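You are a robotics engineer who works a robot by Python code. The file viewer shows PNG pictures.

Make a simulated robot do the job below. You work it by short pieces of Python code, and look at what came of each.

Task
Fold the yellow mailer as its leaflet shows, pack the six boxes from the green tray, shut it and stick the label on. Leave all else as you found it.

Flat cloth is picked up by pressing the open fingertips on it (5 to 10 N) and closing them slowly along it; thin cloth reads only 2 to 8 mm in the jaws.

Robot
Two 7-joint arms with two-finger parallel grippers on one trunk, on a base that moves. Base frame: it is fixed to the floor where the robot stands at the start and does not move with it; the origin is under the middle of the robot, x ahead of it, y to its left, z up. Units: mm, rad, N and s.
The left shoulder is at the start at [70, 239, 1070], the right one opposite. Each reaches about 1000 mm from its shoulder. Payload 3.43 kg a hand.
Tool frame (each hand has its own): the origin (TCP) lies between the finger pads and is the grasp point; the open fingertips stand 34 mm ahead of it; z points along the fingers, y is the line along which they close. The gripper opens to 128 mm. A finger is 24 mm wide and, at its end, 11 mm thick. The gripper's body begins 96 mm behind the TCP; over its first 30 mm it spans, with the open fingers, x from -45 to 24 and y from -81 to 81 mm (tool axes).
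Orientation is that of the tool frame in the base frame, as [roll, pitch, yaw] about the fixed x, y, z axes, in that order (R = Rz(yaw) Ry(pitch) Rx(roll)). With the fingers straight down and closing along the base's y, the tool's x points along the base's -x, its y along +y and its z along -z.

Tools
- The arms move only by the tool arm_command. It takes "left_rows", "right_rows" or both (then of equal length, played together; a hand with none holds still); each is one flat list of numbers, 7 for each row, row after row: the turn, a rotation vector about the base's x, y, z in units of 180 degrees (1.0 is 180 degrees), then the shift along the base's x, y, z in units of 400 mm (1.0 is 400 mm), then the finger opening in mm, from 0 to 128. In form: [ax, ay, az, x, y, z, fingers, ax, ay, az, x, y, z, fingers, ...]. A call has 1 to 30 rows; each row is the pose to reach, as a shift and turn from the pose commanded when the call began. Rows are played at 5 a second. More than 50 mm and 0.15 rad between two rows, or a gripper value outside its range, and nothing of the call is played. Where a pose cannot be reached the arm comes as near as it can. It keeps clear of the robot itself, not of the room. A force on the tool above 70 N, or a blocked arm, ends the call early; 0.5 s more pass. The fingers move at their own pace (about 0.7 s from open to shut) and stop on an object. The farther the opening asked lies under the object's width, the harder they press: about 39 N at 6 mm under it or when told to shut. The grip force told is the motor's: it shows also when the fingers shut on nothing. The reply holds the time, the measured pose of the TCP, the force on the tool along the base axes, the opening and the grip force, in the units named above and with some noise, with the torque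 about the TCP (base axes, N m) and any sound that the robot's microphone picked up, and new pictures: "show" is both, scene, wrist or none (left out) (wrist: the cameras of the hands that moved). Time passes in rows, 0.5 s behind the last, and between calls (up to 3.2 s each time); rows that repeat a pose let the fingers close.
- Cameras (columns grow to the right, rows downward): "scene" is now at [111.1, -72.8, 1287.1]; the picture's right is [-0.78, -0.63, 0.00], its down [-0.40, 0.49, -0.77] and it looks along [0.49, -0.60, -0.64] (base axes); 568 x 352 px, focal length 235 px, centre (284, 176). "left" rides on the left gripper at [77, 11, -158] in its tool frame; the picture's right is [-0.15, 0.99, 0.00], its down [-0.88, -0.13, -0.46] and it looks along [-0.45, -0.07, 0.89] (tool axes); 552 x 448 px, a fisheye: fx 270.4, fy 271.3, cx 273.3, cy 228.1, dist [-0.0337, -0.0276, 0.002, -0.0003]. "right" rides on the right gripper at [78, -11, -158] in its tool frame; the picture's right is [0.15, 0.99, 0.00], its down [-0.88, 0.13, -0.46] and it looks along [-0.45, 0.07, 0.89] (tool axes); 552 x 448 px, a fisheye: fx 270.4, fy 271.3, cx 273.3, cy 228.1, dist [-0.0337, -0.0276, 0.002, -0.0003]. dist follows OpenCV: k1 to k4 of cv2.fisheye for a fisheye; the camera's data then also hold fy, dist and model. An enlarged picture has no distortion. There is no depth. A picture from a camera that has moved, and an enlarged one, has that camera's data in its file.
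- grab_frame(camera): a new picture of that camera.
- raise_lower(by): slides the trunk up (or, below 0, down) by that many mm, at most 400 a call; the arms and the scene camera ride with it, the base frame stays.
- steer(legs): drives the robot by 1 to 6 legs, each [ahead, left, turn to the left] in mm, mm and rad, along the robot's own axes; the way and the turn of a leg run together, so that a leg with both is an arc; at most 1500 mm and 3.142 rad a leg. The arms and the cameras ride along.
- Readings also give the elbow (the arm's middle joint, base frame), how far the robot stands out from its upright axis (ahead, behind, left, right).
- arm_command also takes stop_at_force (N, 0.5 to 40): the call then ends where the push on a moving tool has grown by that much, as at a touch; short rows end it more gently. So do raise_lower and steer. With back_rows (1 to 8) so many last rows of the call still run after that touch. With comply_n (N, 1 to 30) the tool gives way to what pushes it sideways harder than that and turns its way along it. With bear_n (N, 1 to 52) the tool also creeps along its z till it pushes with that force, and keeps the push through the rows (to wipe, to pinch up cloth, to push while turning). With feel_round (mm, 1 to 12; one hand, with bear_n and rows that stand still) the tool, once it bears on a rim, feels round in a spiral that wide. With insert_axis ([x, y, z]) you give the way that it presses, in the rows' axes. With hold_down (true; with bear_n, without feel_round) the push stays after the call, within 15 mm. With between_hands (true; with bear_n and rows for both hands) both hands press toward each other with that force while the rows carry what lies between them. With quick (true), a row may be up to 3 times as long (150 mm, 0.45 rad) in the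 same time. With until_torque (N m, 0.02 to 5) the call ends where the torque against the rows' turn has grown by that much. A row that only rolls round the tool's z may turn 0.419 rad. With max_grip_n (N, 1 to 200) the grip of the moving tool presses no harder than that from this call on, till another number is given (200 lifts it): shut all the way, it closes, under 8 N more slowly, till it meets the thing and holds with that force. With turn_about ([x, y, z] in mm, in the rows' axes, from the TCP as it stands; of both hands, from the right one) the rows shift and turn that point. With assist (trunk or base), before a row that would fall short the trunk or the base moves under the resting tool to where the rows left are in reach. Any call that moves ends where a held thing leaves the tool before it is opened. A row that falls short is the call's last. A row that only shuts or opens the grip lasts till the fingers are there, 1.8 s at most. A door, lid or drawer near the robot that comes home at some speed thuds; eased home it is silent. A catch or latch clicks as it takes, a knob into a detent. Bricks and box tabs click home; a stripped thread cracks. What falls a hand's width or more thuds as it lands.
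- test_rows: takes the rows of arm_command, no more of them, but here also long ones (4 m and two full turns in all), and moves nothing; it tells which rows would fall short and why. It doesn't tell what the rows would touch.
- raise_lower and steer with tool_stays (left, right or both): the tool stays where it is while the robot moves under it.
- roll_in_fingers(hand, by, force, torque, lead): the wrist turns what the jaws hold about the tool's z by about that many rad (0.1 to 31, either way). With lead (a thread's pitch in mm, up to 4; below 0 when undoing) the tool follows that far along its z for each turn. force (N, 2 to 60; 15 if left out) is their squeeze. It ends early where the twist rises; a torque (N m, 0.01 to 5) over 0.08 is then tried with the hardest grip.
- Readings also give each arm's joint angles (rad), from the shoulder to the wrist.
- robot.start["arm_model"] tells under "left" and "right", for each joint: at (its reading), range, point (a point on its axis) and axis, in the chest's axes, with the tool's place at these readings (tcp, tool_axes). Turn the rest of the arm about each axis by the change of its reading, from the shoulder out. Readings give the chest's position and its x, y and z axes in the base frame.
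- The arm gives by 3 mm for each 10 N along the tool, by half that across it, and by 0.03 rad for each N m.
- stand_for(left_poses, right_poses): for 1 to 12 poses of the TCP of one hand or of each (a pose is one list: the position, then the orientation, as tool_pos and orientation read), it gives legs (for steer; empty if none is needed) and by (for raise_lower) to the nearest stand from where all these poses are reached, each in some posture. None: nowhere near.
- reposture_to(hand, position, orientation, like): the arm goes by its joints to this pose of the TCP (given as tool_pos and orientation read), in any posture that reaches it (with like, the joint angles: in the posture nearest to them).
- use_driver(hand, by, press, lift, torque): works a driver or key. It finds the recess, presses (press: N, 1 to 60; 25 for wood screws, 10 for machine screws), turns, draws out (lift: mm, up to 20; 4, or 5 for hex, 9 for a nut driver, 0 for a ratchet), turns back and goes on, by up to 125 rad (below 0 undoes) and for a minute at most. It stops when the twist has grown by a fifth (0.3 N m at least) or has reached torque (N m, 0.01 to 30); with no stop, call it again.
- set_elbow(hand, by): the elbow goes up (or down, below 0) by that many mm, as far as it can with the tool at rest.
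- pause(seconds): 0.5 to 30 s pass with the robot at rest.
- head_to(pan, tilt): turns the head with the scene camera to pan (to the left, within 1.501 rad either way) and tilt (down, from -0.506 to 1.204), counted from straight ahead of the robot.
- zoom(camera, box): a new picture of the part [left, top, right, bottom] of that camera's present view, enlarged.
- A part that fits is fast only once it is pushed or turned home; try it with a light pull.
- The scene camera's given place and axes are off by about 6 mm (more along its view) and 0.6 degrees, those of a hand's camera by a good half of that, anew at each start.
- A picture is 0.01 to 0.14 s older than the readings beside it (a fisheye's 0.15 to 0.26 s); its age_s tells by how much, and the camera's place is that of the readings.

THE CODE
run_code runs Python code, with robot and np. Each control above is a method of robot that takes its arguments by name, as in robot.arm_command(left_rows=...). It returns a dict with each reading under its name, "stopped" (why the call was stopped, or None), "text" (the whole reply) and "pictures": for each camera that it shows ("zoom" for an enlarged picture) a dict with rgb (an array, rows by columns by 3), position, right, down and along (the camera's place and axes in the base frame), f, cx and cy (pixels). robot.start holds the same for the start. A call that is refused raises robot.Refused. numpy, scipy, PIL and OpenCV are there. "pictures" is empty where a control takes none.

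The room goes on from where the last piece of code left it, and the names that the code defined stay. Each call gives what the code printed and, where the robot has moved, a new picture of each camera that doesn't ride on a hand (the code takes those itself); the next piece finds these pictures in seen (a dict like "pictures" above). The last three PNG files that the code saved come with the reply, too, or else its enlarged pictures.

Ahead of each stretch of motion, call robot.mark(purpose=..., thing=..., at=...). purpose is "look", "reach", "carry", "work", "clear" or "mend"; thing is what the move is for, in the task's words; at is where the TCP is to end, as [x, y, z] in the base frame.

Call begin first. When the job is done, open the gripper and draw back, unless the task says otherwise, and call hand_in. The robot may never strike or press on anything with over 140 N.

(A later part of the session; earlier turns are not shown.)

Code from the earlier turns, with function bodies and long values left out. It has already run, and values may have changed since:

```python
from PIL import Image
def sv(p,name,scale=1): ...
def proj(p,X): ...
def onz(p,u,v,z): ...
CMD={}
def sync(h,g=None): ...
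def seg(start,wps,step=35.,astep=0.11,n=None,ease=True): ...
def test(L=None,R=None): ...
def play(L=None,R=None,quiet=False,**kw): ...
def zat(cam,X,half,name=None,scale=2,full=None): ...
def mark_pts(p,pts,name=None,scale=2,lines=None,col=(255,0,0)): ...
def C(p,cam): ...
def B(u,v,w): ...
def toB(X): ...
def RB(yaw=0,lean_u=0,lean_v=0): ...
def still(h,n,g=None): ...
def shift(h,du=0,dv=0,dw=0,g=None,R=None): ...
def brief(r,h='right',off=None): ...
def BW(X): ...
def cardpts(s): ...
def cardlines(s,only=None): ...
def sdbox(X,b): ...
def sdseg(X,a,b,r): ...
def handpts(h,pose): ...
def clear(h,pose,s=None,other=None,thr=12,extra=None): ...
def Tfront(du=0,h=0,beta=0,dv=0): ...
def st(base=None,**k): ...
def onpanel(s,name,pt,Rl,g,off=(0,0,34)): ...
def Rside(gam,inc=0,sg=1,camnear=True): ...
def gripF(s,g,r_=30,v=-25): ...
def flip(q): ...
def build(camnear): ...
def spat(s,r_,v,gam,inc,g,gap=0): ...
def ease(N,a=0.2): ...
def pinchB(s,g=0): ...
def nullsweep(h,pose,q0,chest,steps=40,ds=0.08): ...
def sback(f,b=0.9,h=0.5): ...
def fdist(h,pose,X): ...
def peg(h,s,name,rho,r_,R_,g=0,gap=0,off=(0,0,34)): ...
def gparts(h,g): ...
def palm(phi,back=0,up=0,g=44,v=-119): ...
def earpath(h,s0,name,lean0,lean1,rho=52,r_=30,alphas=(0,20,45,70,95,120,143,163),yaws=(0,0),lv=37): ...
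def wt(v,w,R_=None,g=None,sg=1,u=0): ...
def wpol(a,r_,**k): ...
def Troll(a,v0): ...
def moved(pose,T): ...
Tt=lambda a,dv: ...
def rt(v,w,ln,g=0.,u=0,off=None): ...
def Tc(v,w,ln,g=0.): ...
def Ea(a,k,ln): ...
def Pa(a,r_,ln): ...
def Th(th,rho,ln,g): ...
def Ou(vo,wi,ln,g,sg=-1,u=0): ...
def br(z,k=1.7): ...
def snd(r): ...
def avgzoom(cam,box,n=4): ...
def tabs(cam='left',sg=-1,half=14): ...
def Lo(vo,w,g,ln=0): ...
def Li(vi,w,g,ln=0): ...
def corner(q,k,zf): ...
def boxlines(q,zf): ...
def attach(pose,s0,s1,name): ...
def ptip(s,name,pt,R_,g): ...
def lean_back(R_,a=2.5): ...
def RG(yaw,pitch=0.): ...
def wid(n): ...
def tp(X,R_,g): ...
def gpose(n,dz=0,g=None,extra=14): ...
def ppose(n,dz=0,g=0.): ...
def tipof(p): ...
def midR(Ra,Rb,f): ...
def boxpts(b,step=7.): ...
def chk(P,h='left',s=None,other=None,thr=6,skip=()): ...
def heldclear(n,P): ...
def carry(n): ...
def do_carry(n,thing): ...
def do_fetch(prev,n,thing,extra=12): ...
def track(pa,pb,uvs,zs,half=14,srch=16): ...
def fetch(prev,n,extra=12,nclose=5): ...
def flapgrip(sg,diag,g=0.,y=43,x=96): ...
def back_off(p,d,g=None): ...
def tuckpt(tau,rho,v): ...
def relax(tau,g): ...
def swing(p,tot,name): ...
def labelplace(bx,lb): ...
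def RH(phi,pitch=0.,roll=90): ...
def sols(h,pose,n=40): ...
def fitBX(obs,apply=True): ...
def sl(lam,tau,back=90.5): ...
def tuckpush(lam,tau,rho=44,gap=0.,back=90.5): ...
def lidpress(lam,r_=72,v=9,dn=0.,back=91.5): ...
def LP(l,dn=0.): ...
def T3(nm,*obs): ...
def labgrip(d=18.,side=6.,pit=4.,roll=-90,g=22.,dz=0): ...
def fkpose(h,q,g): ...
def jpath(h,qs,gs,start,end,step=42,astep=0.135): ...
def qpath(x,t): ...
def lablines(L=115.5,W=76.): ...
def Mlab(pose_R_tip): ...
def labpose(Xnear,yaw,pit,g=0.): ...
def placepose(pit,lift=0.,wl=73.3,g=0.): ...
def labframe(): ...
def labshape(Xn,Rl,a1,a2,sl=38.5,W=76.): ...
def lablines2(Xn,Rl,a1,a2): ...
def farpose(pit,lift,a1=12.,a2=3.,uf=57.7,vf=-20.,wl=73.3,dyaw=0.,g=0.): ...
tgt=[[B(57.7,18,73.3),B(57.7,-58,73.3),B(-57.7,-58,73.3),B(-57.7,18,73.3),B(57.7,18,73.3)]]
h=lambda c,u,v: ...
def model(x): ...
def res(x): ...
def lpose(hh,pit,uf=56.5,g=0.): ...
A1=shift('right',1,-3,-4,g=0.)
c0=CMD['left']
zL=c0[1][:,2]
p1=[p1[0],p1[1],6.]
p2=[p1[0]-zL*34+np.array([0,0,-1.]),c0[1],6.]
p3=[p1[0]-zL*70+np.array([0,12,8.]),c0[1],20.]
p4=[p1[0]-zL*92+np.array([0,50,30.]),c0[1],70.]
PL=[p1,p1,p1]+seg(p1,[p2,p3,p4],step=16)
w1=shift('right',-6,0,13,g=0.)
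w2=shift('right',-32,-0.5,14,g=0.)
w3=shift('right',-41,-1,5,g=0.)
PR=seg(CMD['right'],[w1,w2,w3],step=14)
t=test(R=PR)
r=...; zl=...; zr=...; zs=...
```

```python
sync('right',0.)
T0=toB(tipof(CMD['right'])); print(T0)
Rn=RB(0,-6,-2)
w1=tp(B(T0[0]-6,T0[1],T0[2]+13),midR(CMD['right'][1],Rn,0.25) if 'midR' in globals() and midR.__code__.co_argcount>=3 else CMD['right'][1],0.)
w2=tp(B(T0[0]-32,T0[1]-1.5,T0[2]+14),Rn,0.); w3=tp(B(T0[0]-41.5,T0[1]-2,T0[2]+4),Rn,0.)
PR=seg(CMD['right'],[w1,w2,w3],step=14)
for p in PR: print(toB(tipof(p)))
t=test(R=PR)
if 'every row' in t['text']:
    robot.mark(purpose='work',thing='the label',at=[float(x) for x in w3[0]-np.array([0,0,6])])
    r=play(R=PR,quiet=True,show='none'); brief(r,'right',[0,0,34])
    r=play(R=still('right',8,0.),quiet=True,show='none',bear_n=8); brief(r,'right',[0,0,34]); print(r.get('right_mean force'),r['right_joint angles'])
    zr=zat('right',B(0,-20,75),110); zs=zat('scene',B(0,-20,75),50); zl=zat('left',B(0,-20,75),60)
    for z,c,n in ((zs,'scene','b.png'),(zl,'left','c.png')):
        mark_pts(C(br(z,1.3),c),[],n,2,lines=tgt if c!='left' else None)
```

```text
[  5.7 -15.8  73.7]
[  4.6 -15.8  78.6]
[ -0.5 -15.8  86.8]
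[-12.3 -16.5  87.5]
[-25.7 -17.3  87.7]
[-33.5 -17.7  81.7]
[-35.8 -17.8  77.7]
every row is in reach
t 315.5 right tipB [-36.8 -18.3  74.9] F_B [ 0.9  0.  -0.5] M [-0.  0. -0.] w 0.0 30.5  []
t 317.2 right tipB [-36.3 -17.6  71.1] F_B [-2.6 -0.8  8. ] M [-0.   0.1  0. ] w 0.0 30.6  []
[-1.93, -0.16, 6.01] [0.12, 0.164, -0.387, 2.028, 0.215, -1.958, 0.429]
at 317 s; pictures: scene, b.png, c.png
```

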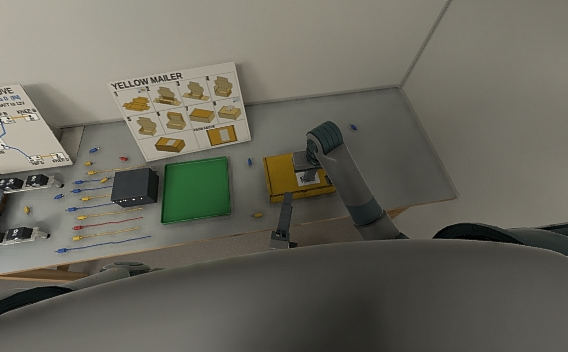

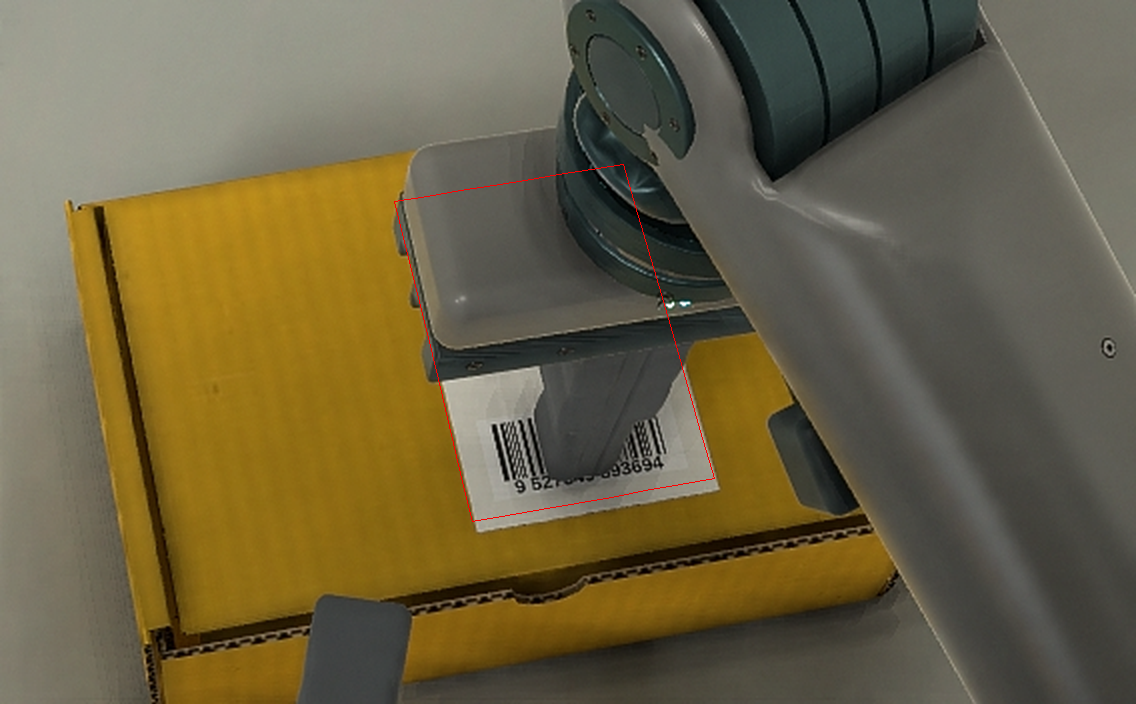

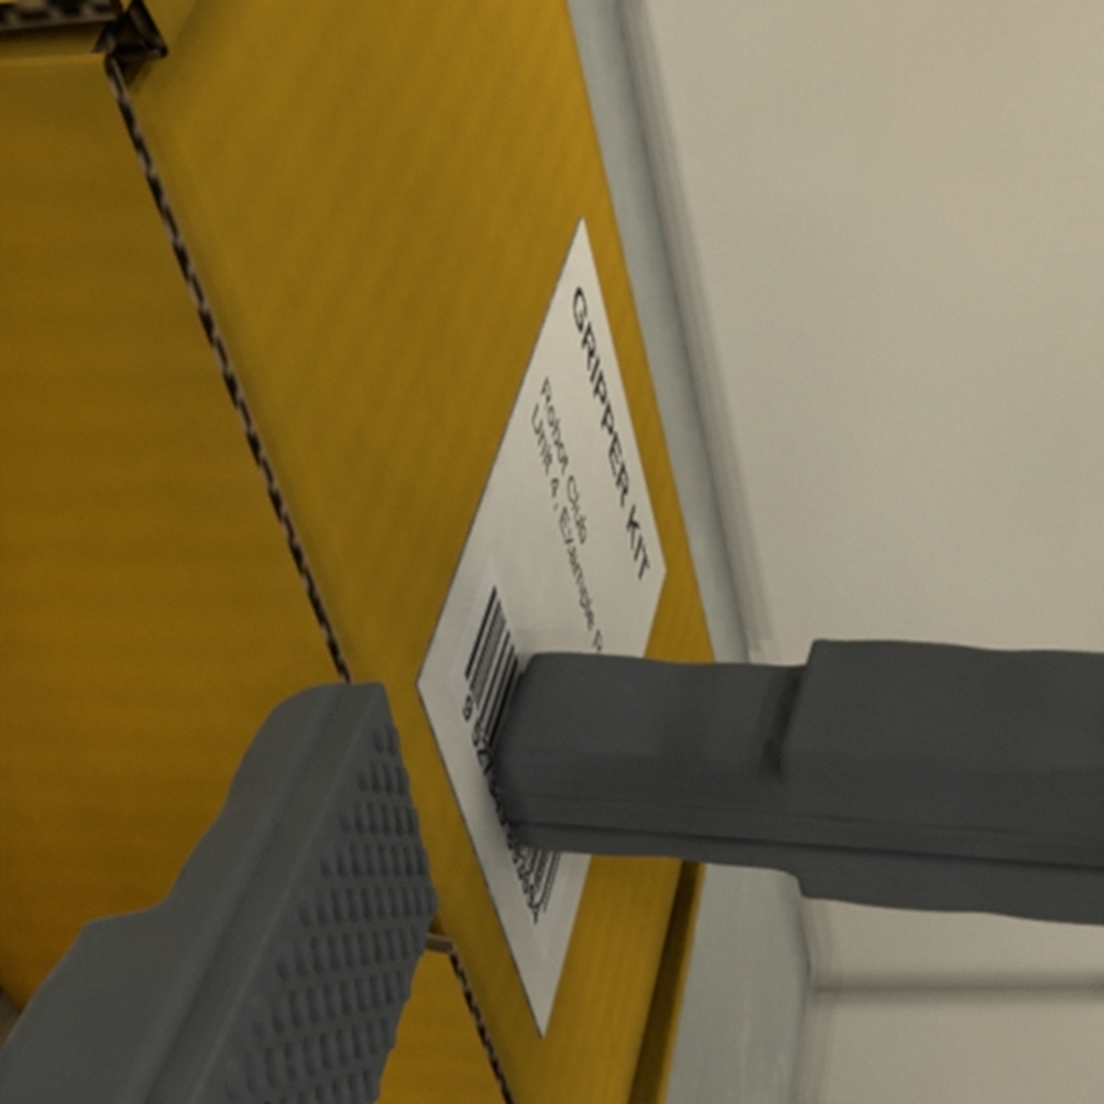

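```python
sync('right',0.)
T0=toB(tipof(CMD['right']))
w1=tp(B(T0[0]-1,T0[1]-2,T0[2]+25),RB(0,-10,-3),0.)
w2=tp(B(-20,-60,150),RB(0,-20,-5),35.)
w3=tp(B(-10,-120,195),RB(0,-28,-5),70.)
PR=seg(CMD['right'],[w1,w2,w3],step=28)
for p in PR: print(toB(tipof(p)),round(p[2]))
t=test(R=PR)
if 'every row' in t['text']:
    robot.mark(purpose='clear',thing='the yellow mailer',at=[float(x) for x in w3[0]])
    r=play(R=PR,quiet=True,show='none'); print(r['text'])
    zr=zat('right',B(0,0,75),125); zs=zat('scene',B(0,-10,60),55); zl=zat('left',B(0,0,60),110)
    for z,c,n in ((zr,'right','a.png'),(zs,'scene','b.png'),(zl,'left','c.png')):
        sv(br(z,1.3),n,2)
```

```text
[-37.2 -17.8  80. ] 0
[-36.4 -21.1 102.4] 4
[-29.8 -34.3 123.8] 17
[-22.1 -53.3 143.3] 30
[-17.4 -71.8 160.9] 43
[-13.6 -92.  177.1] 55
[ -10.8 -112.3  190.5] 66
[ -10. -120.  195.] 70
every row is in reach
time: 319.4
left_tool_pos: [340.0, -570.5, 902.3]
left_orientation: [1.711, 0.044, 1.204]
left_contact_force: [-0.7, 0.1, 0.4]
left_moment: [-0.01, 0.0, 0.02]
left_grip_width: 70.4
left_grip_force: 0.0
left_joint angles: [0.279, 0.316, -1.813, 1.887, -1.237, -1.475, 0.086]
left_elbow: [206.5, -161.3, 987.9]
right_tool_pos: [467.7, -773.2, 983.4]
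right_orientation: [3.045, 0.492, 3.091]
right_contact_force: [-0.2, 0.6, 0.3]
right_moment: [0.0, 0.01, 0.01]
right_grip_width: 69.7
right_grip_force: 0.0
right_joint angles: [0.031, 0.351, -0.127, 2.388, 0.356, -1.82, 0.372]
right_elbow: [101.3, -882.7, 986.1]
right joints allow a turn about the tool's z of: [1.396, -5.061]
trunk travel left (down, up): [-868.0, 72.0]
robot x, y, heading: [5.1, -494.0, -0.063]
stands out: [503.0, 299.0, 410.0, 454.0]
chest position: [10.6, -494.4, 1388.0]
chest axes: [[0.9983, -0.0586, -0.0018], [0.0586, 0.9983, 0.0005], [0.0018, -0.0006, 1.0]]
head pan, tilt: [-0.15, 1.101]
at 319 s; pictures: scene, a.png, b.png, c.png
```

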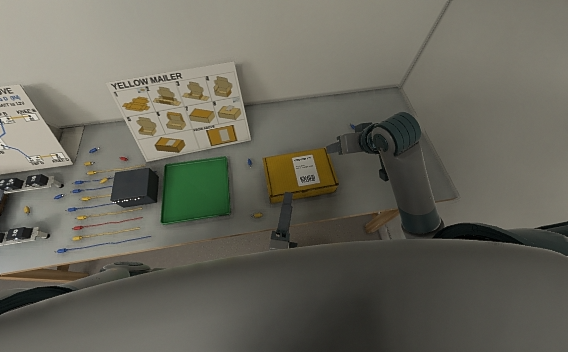

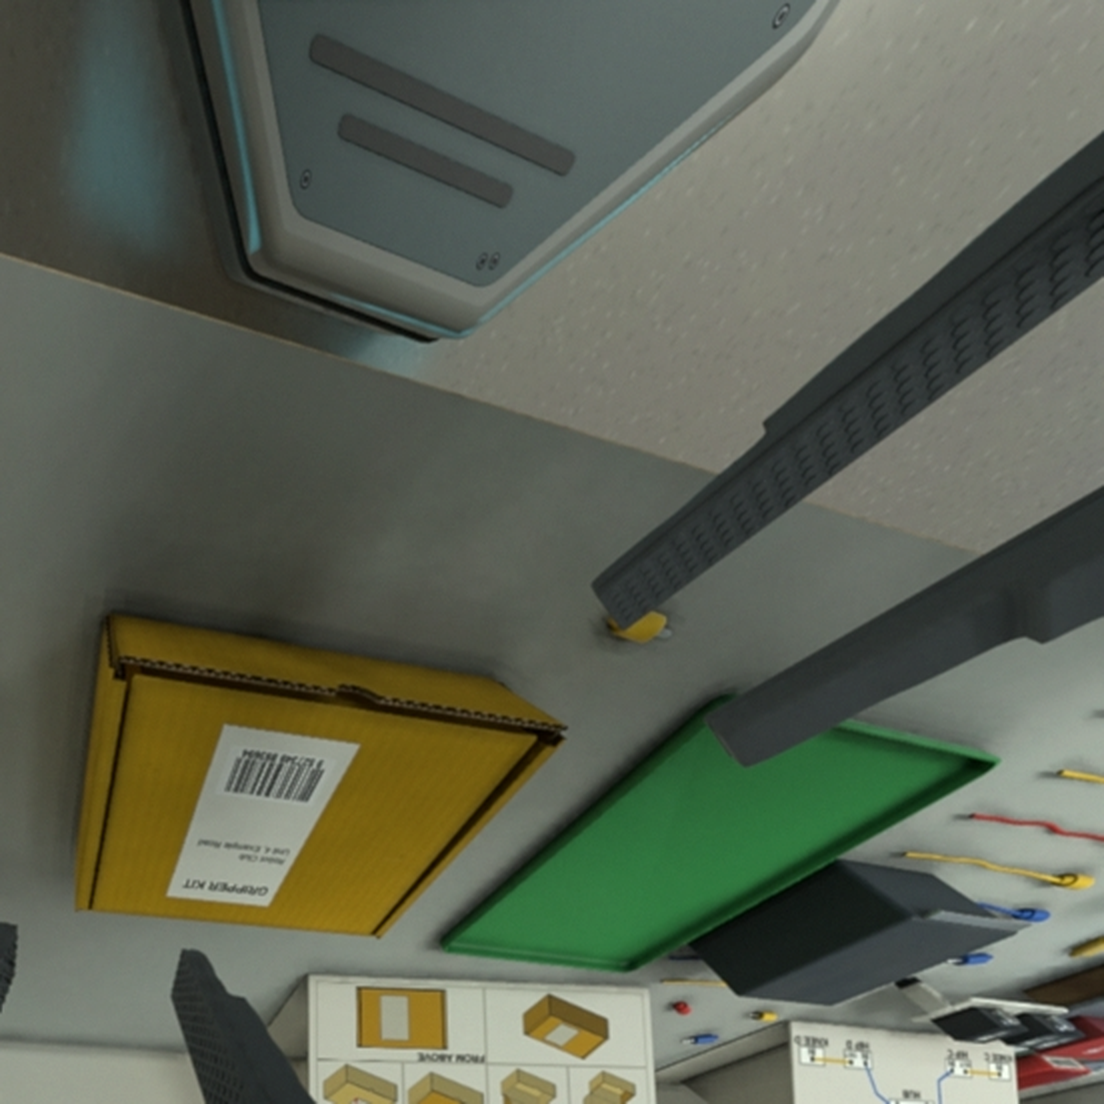

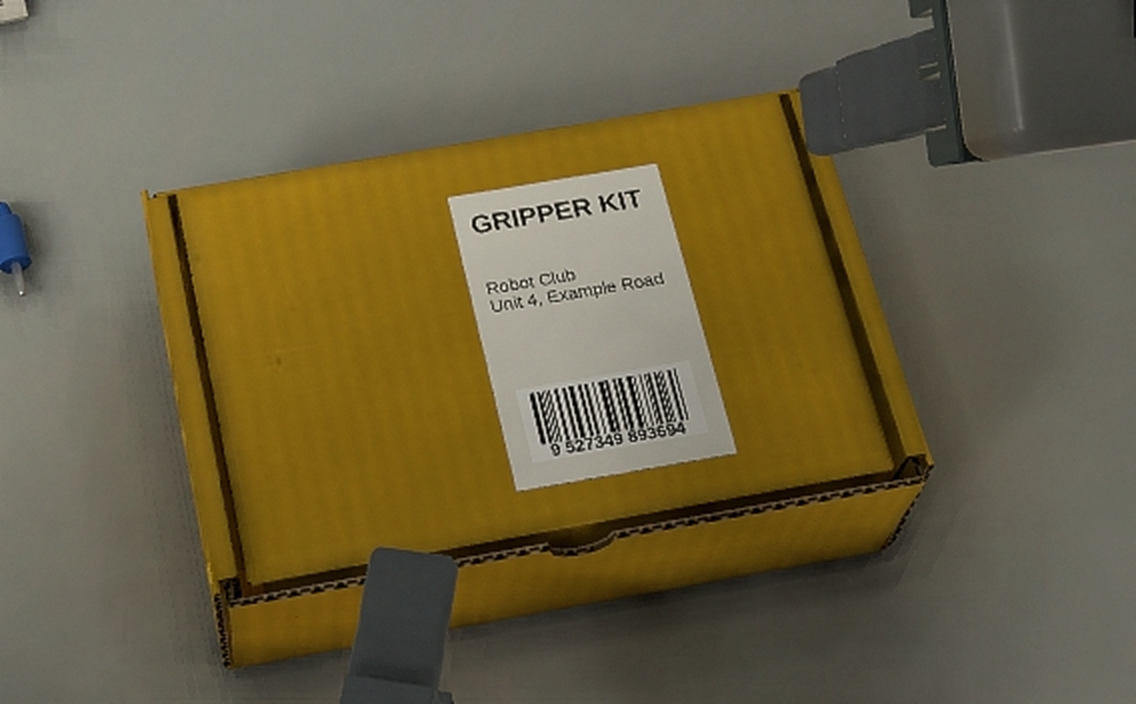

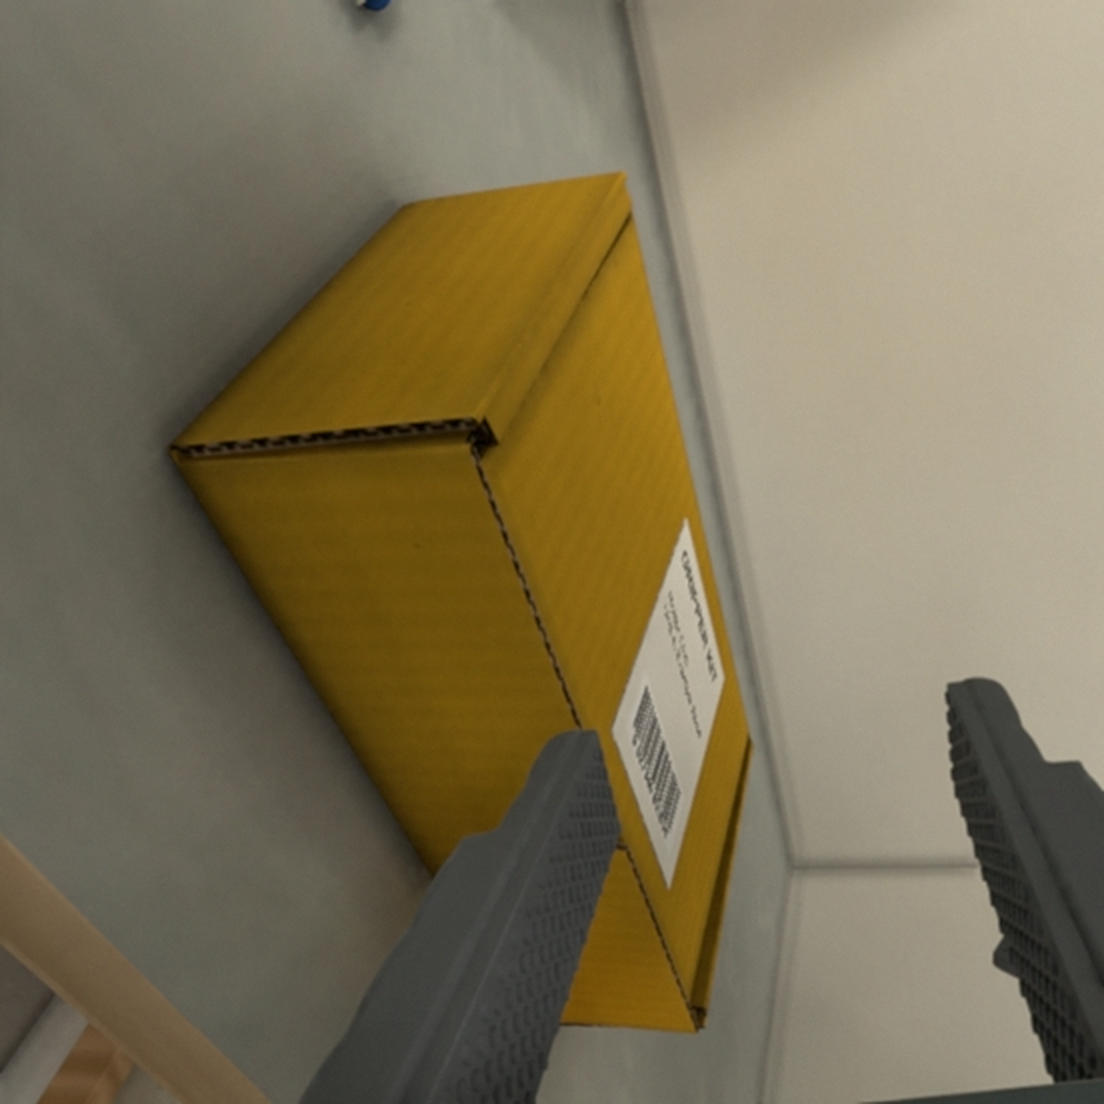

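```python
cs=C(zs,'scene')
for k,(u,v),w in [('labFarL',(448,197),73.3),('labFarR',(657,163),73.3),('labNearR',(736,453),71.3),('labNearL',(517,491),71.3),('lidBL',(177,194),73.5),('lidBR',(779,94),73.5),('lidFR',(892,469),70.5),('lidFL',(250,585),70.5)]:
    print(k,toB(onz(cs,u/2,v/2,762.3+w)))
# top-down views, start and now
def topdown(p,z=762.,x0=280,x1=900,y0=-1100,y1=450,s=0.9):
    xs=np.arange(x1,x0,-1/s); ys=np.arange(y1,y0,-1/s)
    Xg,Yg=np.meshgrid(xs,ys,indexing='ij'); P=np.c_[Xg.ravel(),Yg.ravel(),np.full(Xg.size,z)]
    uv=proj(p,P).reshape(*Xg.shape,2).astype('float32')
    import cv2
    return cv2.remap(np.asarray(p['rgb']).astype('uint8'),uv[...,0],uv[...,1],cv2.INTER_CUBIC)
p0=robot.start['pictures']['scene']; p1=avgzoom('scene',[0,0,568,352],3)
a=topdown(C(p0,'scene')); b=topdown(C(p1,'scene'))
Image.fromarray(np.clip(np.vstack([a,b]).astype(float)*1.4,0,255).astype('uint8')).save('a.png')
z=avgzoom('scene',[0,100,260,270],3); sv(br(z,1.3),'b.png',2)
sv(br(p0,1.3),'c.png',2)
```

```text
labFarL [54.6 16.4 73.3]
labFarR [ 54.4 -59.9  73.3]
labNearR [-60.8 -58.7  71.3]
labNearL [-60.6  16.9  71.3]
lidBL [ 73.7 110.6  73.5]
lidBR [  74.5 -110.4   73.5]
lidFR [ -76.1 -109.    70.5]
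lidFL [-76.8 110.3  70.5]
at 319 s; pictures: a.png, b.png, c.png
```

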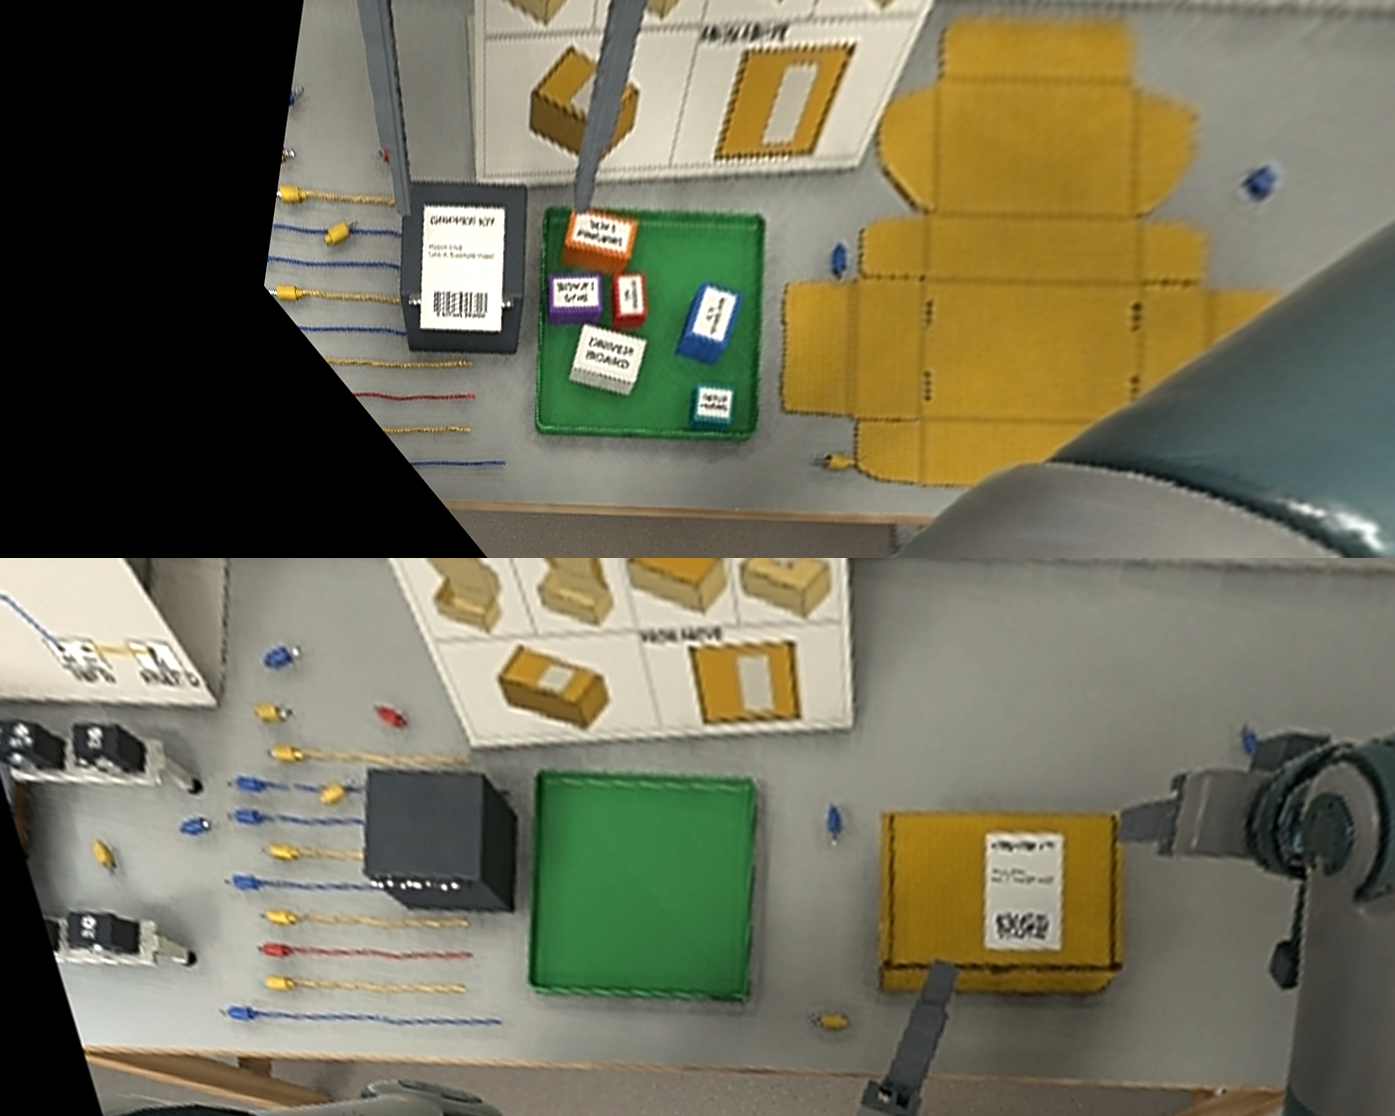

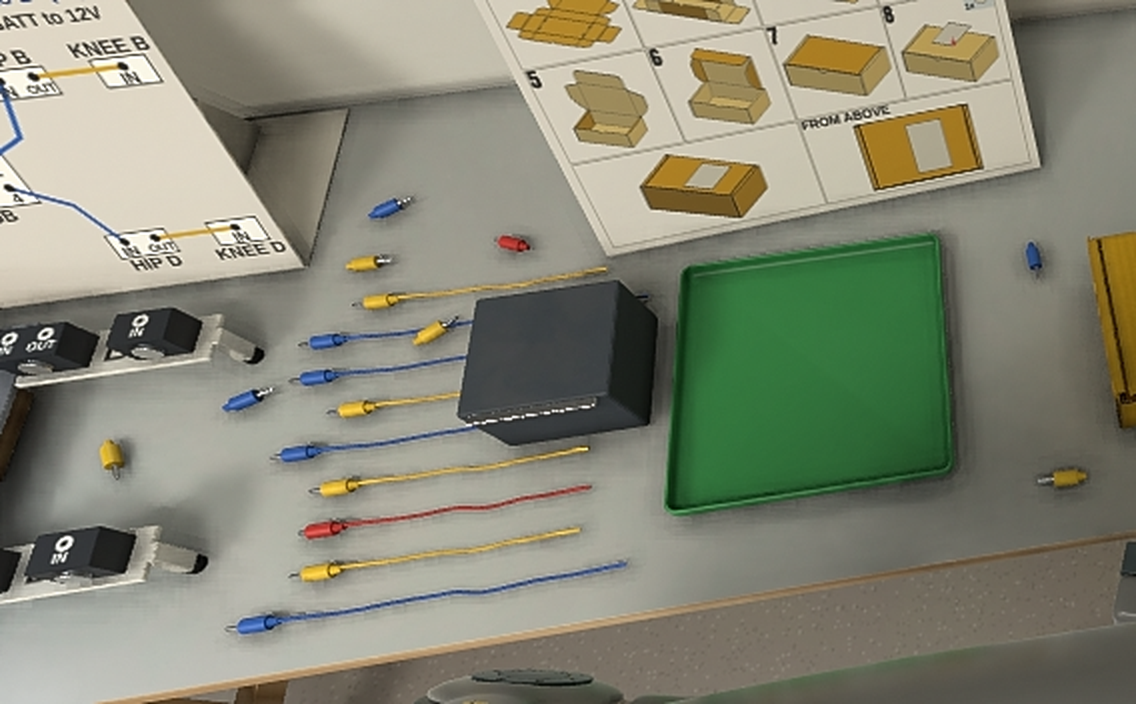

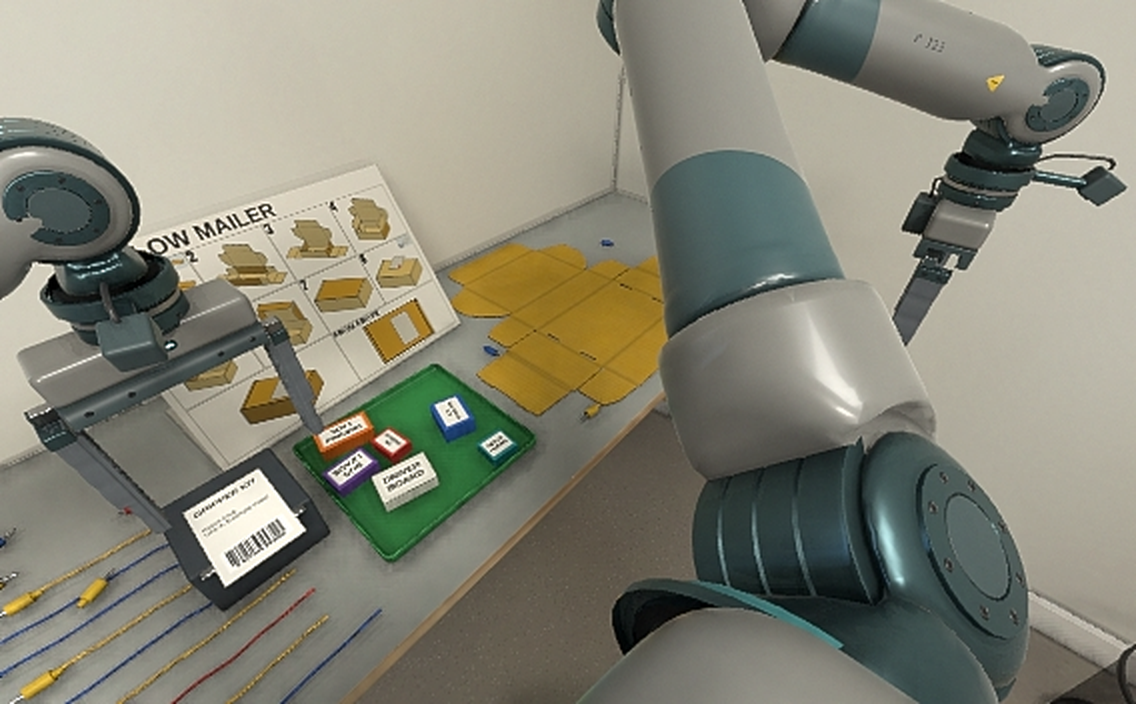

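```python
e=shift('left',-15,95,75,g=90.)
PL=seg(CMD['left'],[e],step=30)
t=test(L=PL)
if 'every row' in t['text']:
    robot.mark(purpose='clear',thing='the yellow mailer',at=[float(x) for x in e[0]])
    r=play(L=PL,quiet=True,show='none'); print(r['text'][:700])
    zs=zat('scene',B(0,-10,60),55); zl=zat('left',B(0,0,60),80); zr=zat('right',B(-20,0,70),70)
    for z,c,n in ((zr,'right','a.png'),(zs,'scene','b.png'),(zl,'left','c.png')):
        sv(br(z,1.3),n,2)
```

```text
every row is in reach
time: 321.4
left_tool_pos: [325.6, -474.4, 978.0]
left_orientation: [1.716, 0.044, 1.201]
left_contact_force: [0.2, -0.2, -0.4]
left_moment: [0.01, -0.03, 0.0]
left_grip_width: 90.1
left_grip_force: 0.1
left_joint angles: [0.297, 0.555, -1.861, 2.244, -1.288, -1.518, -0.031]
left_elbow: [206.3, -65.2, 1023.7]
right_tool_pos: [467.6, -773.2, 983.5]
right_orientation: [3.045, 0.492, 3.091]
right_contact_force: [-0.2, 0.5, 0.5]
right_moment: [0.0, 0.03, -0.04]
right_grip_width: 69.7
right_grip_force: 0.1
right_joint angles: [0.031, 0.351, -0.127, 2.386, 0.356, -1.82, 0.372]
right_elbow: [101.3, -882.7, 986.1]
left joints allow a turn about the tool's z of: [3.142, -3.142]
trunk travel left (dow
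at 321 s; pictures: scene, a.png, b.png, c.png
```

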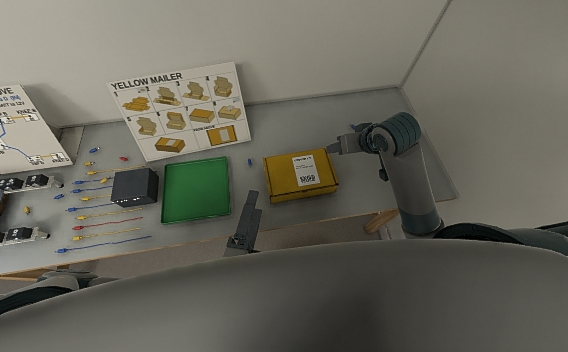

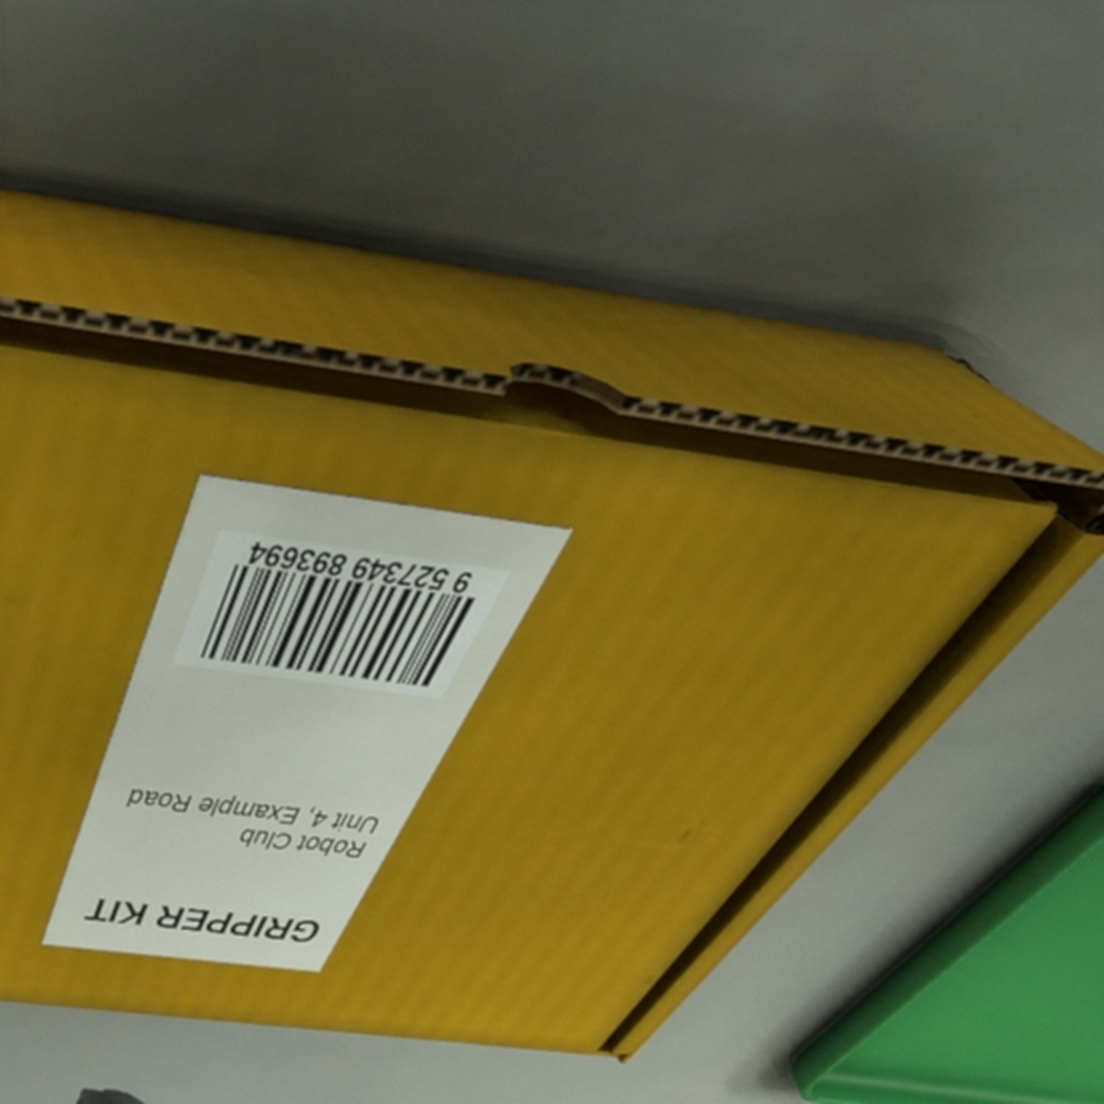

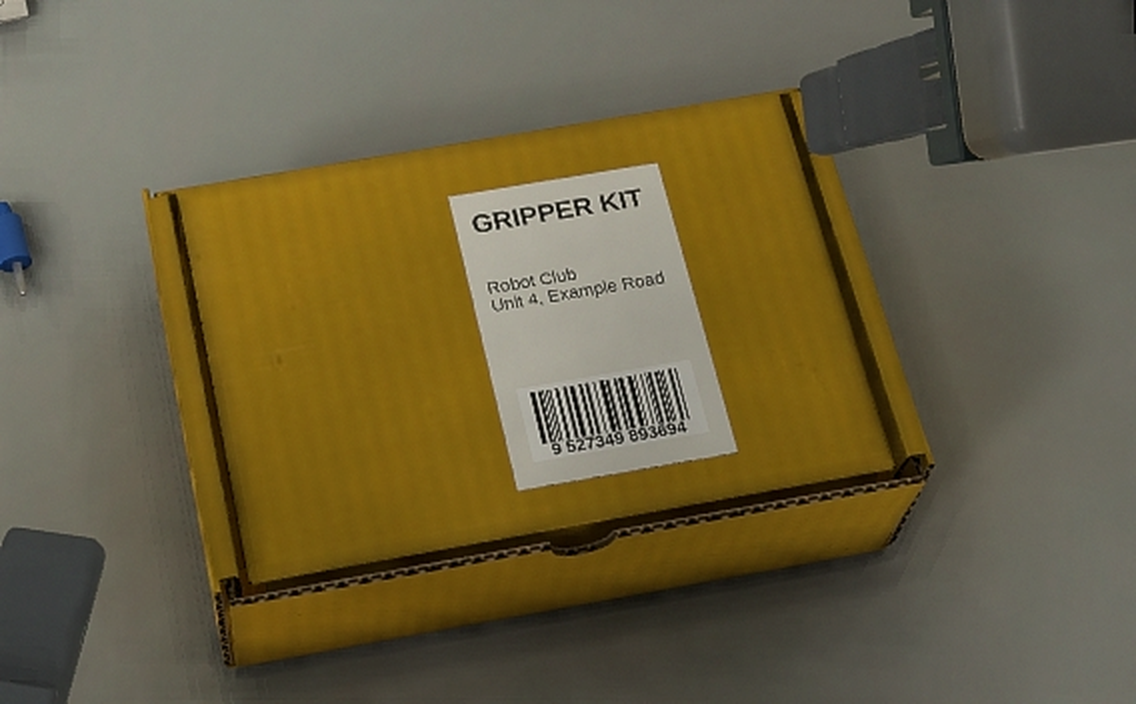

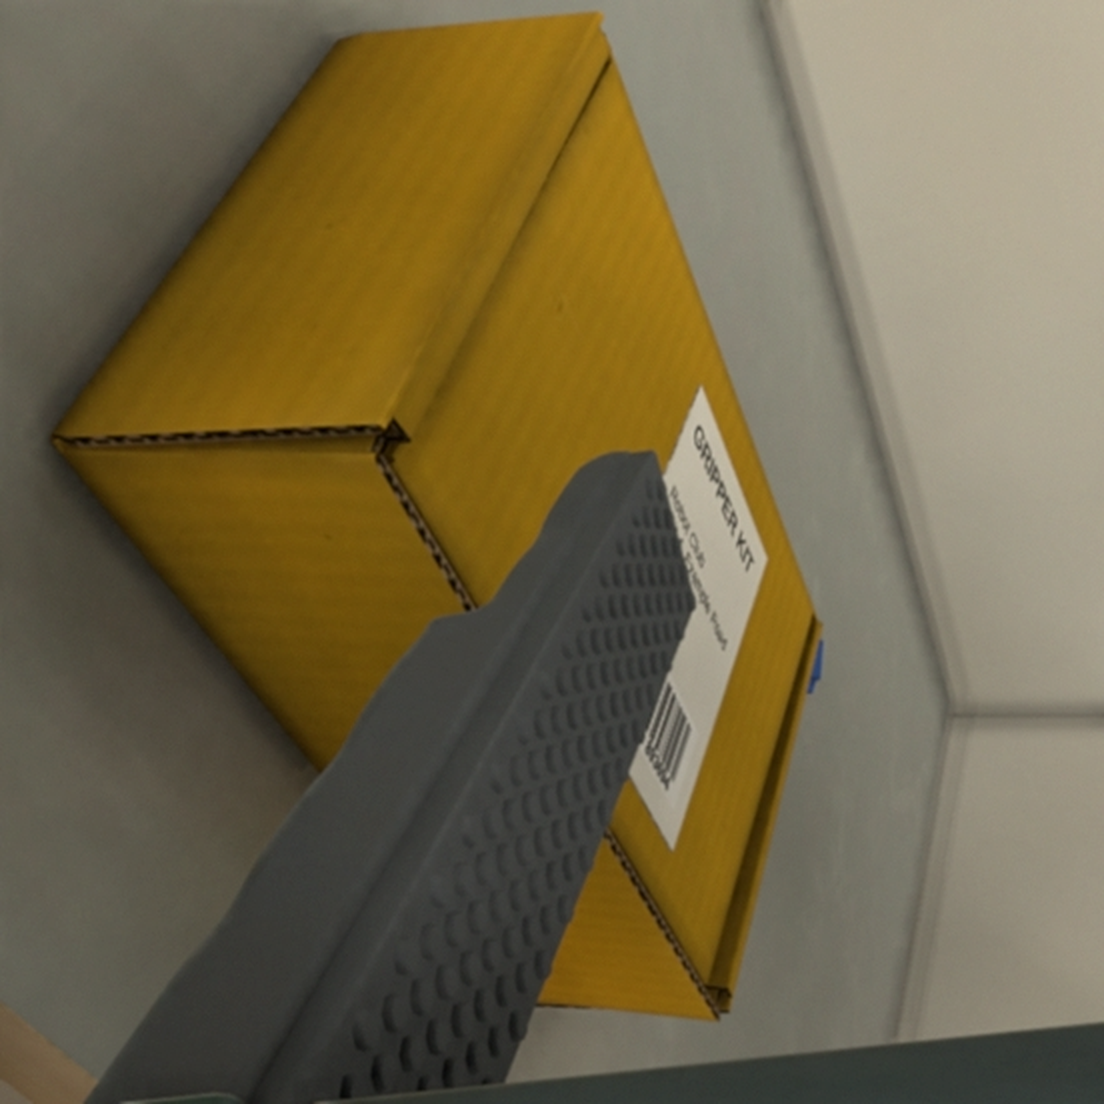

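Request:
hand_in()

```text
Handed in.
```

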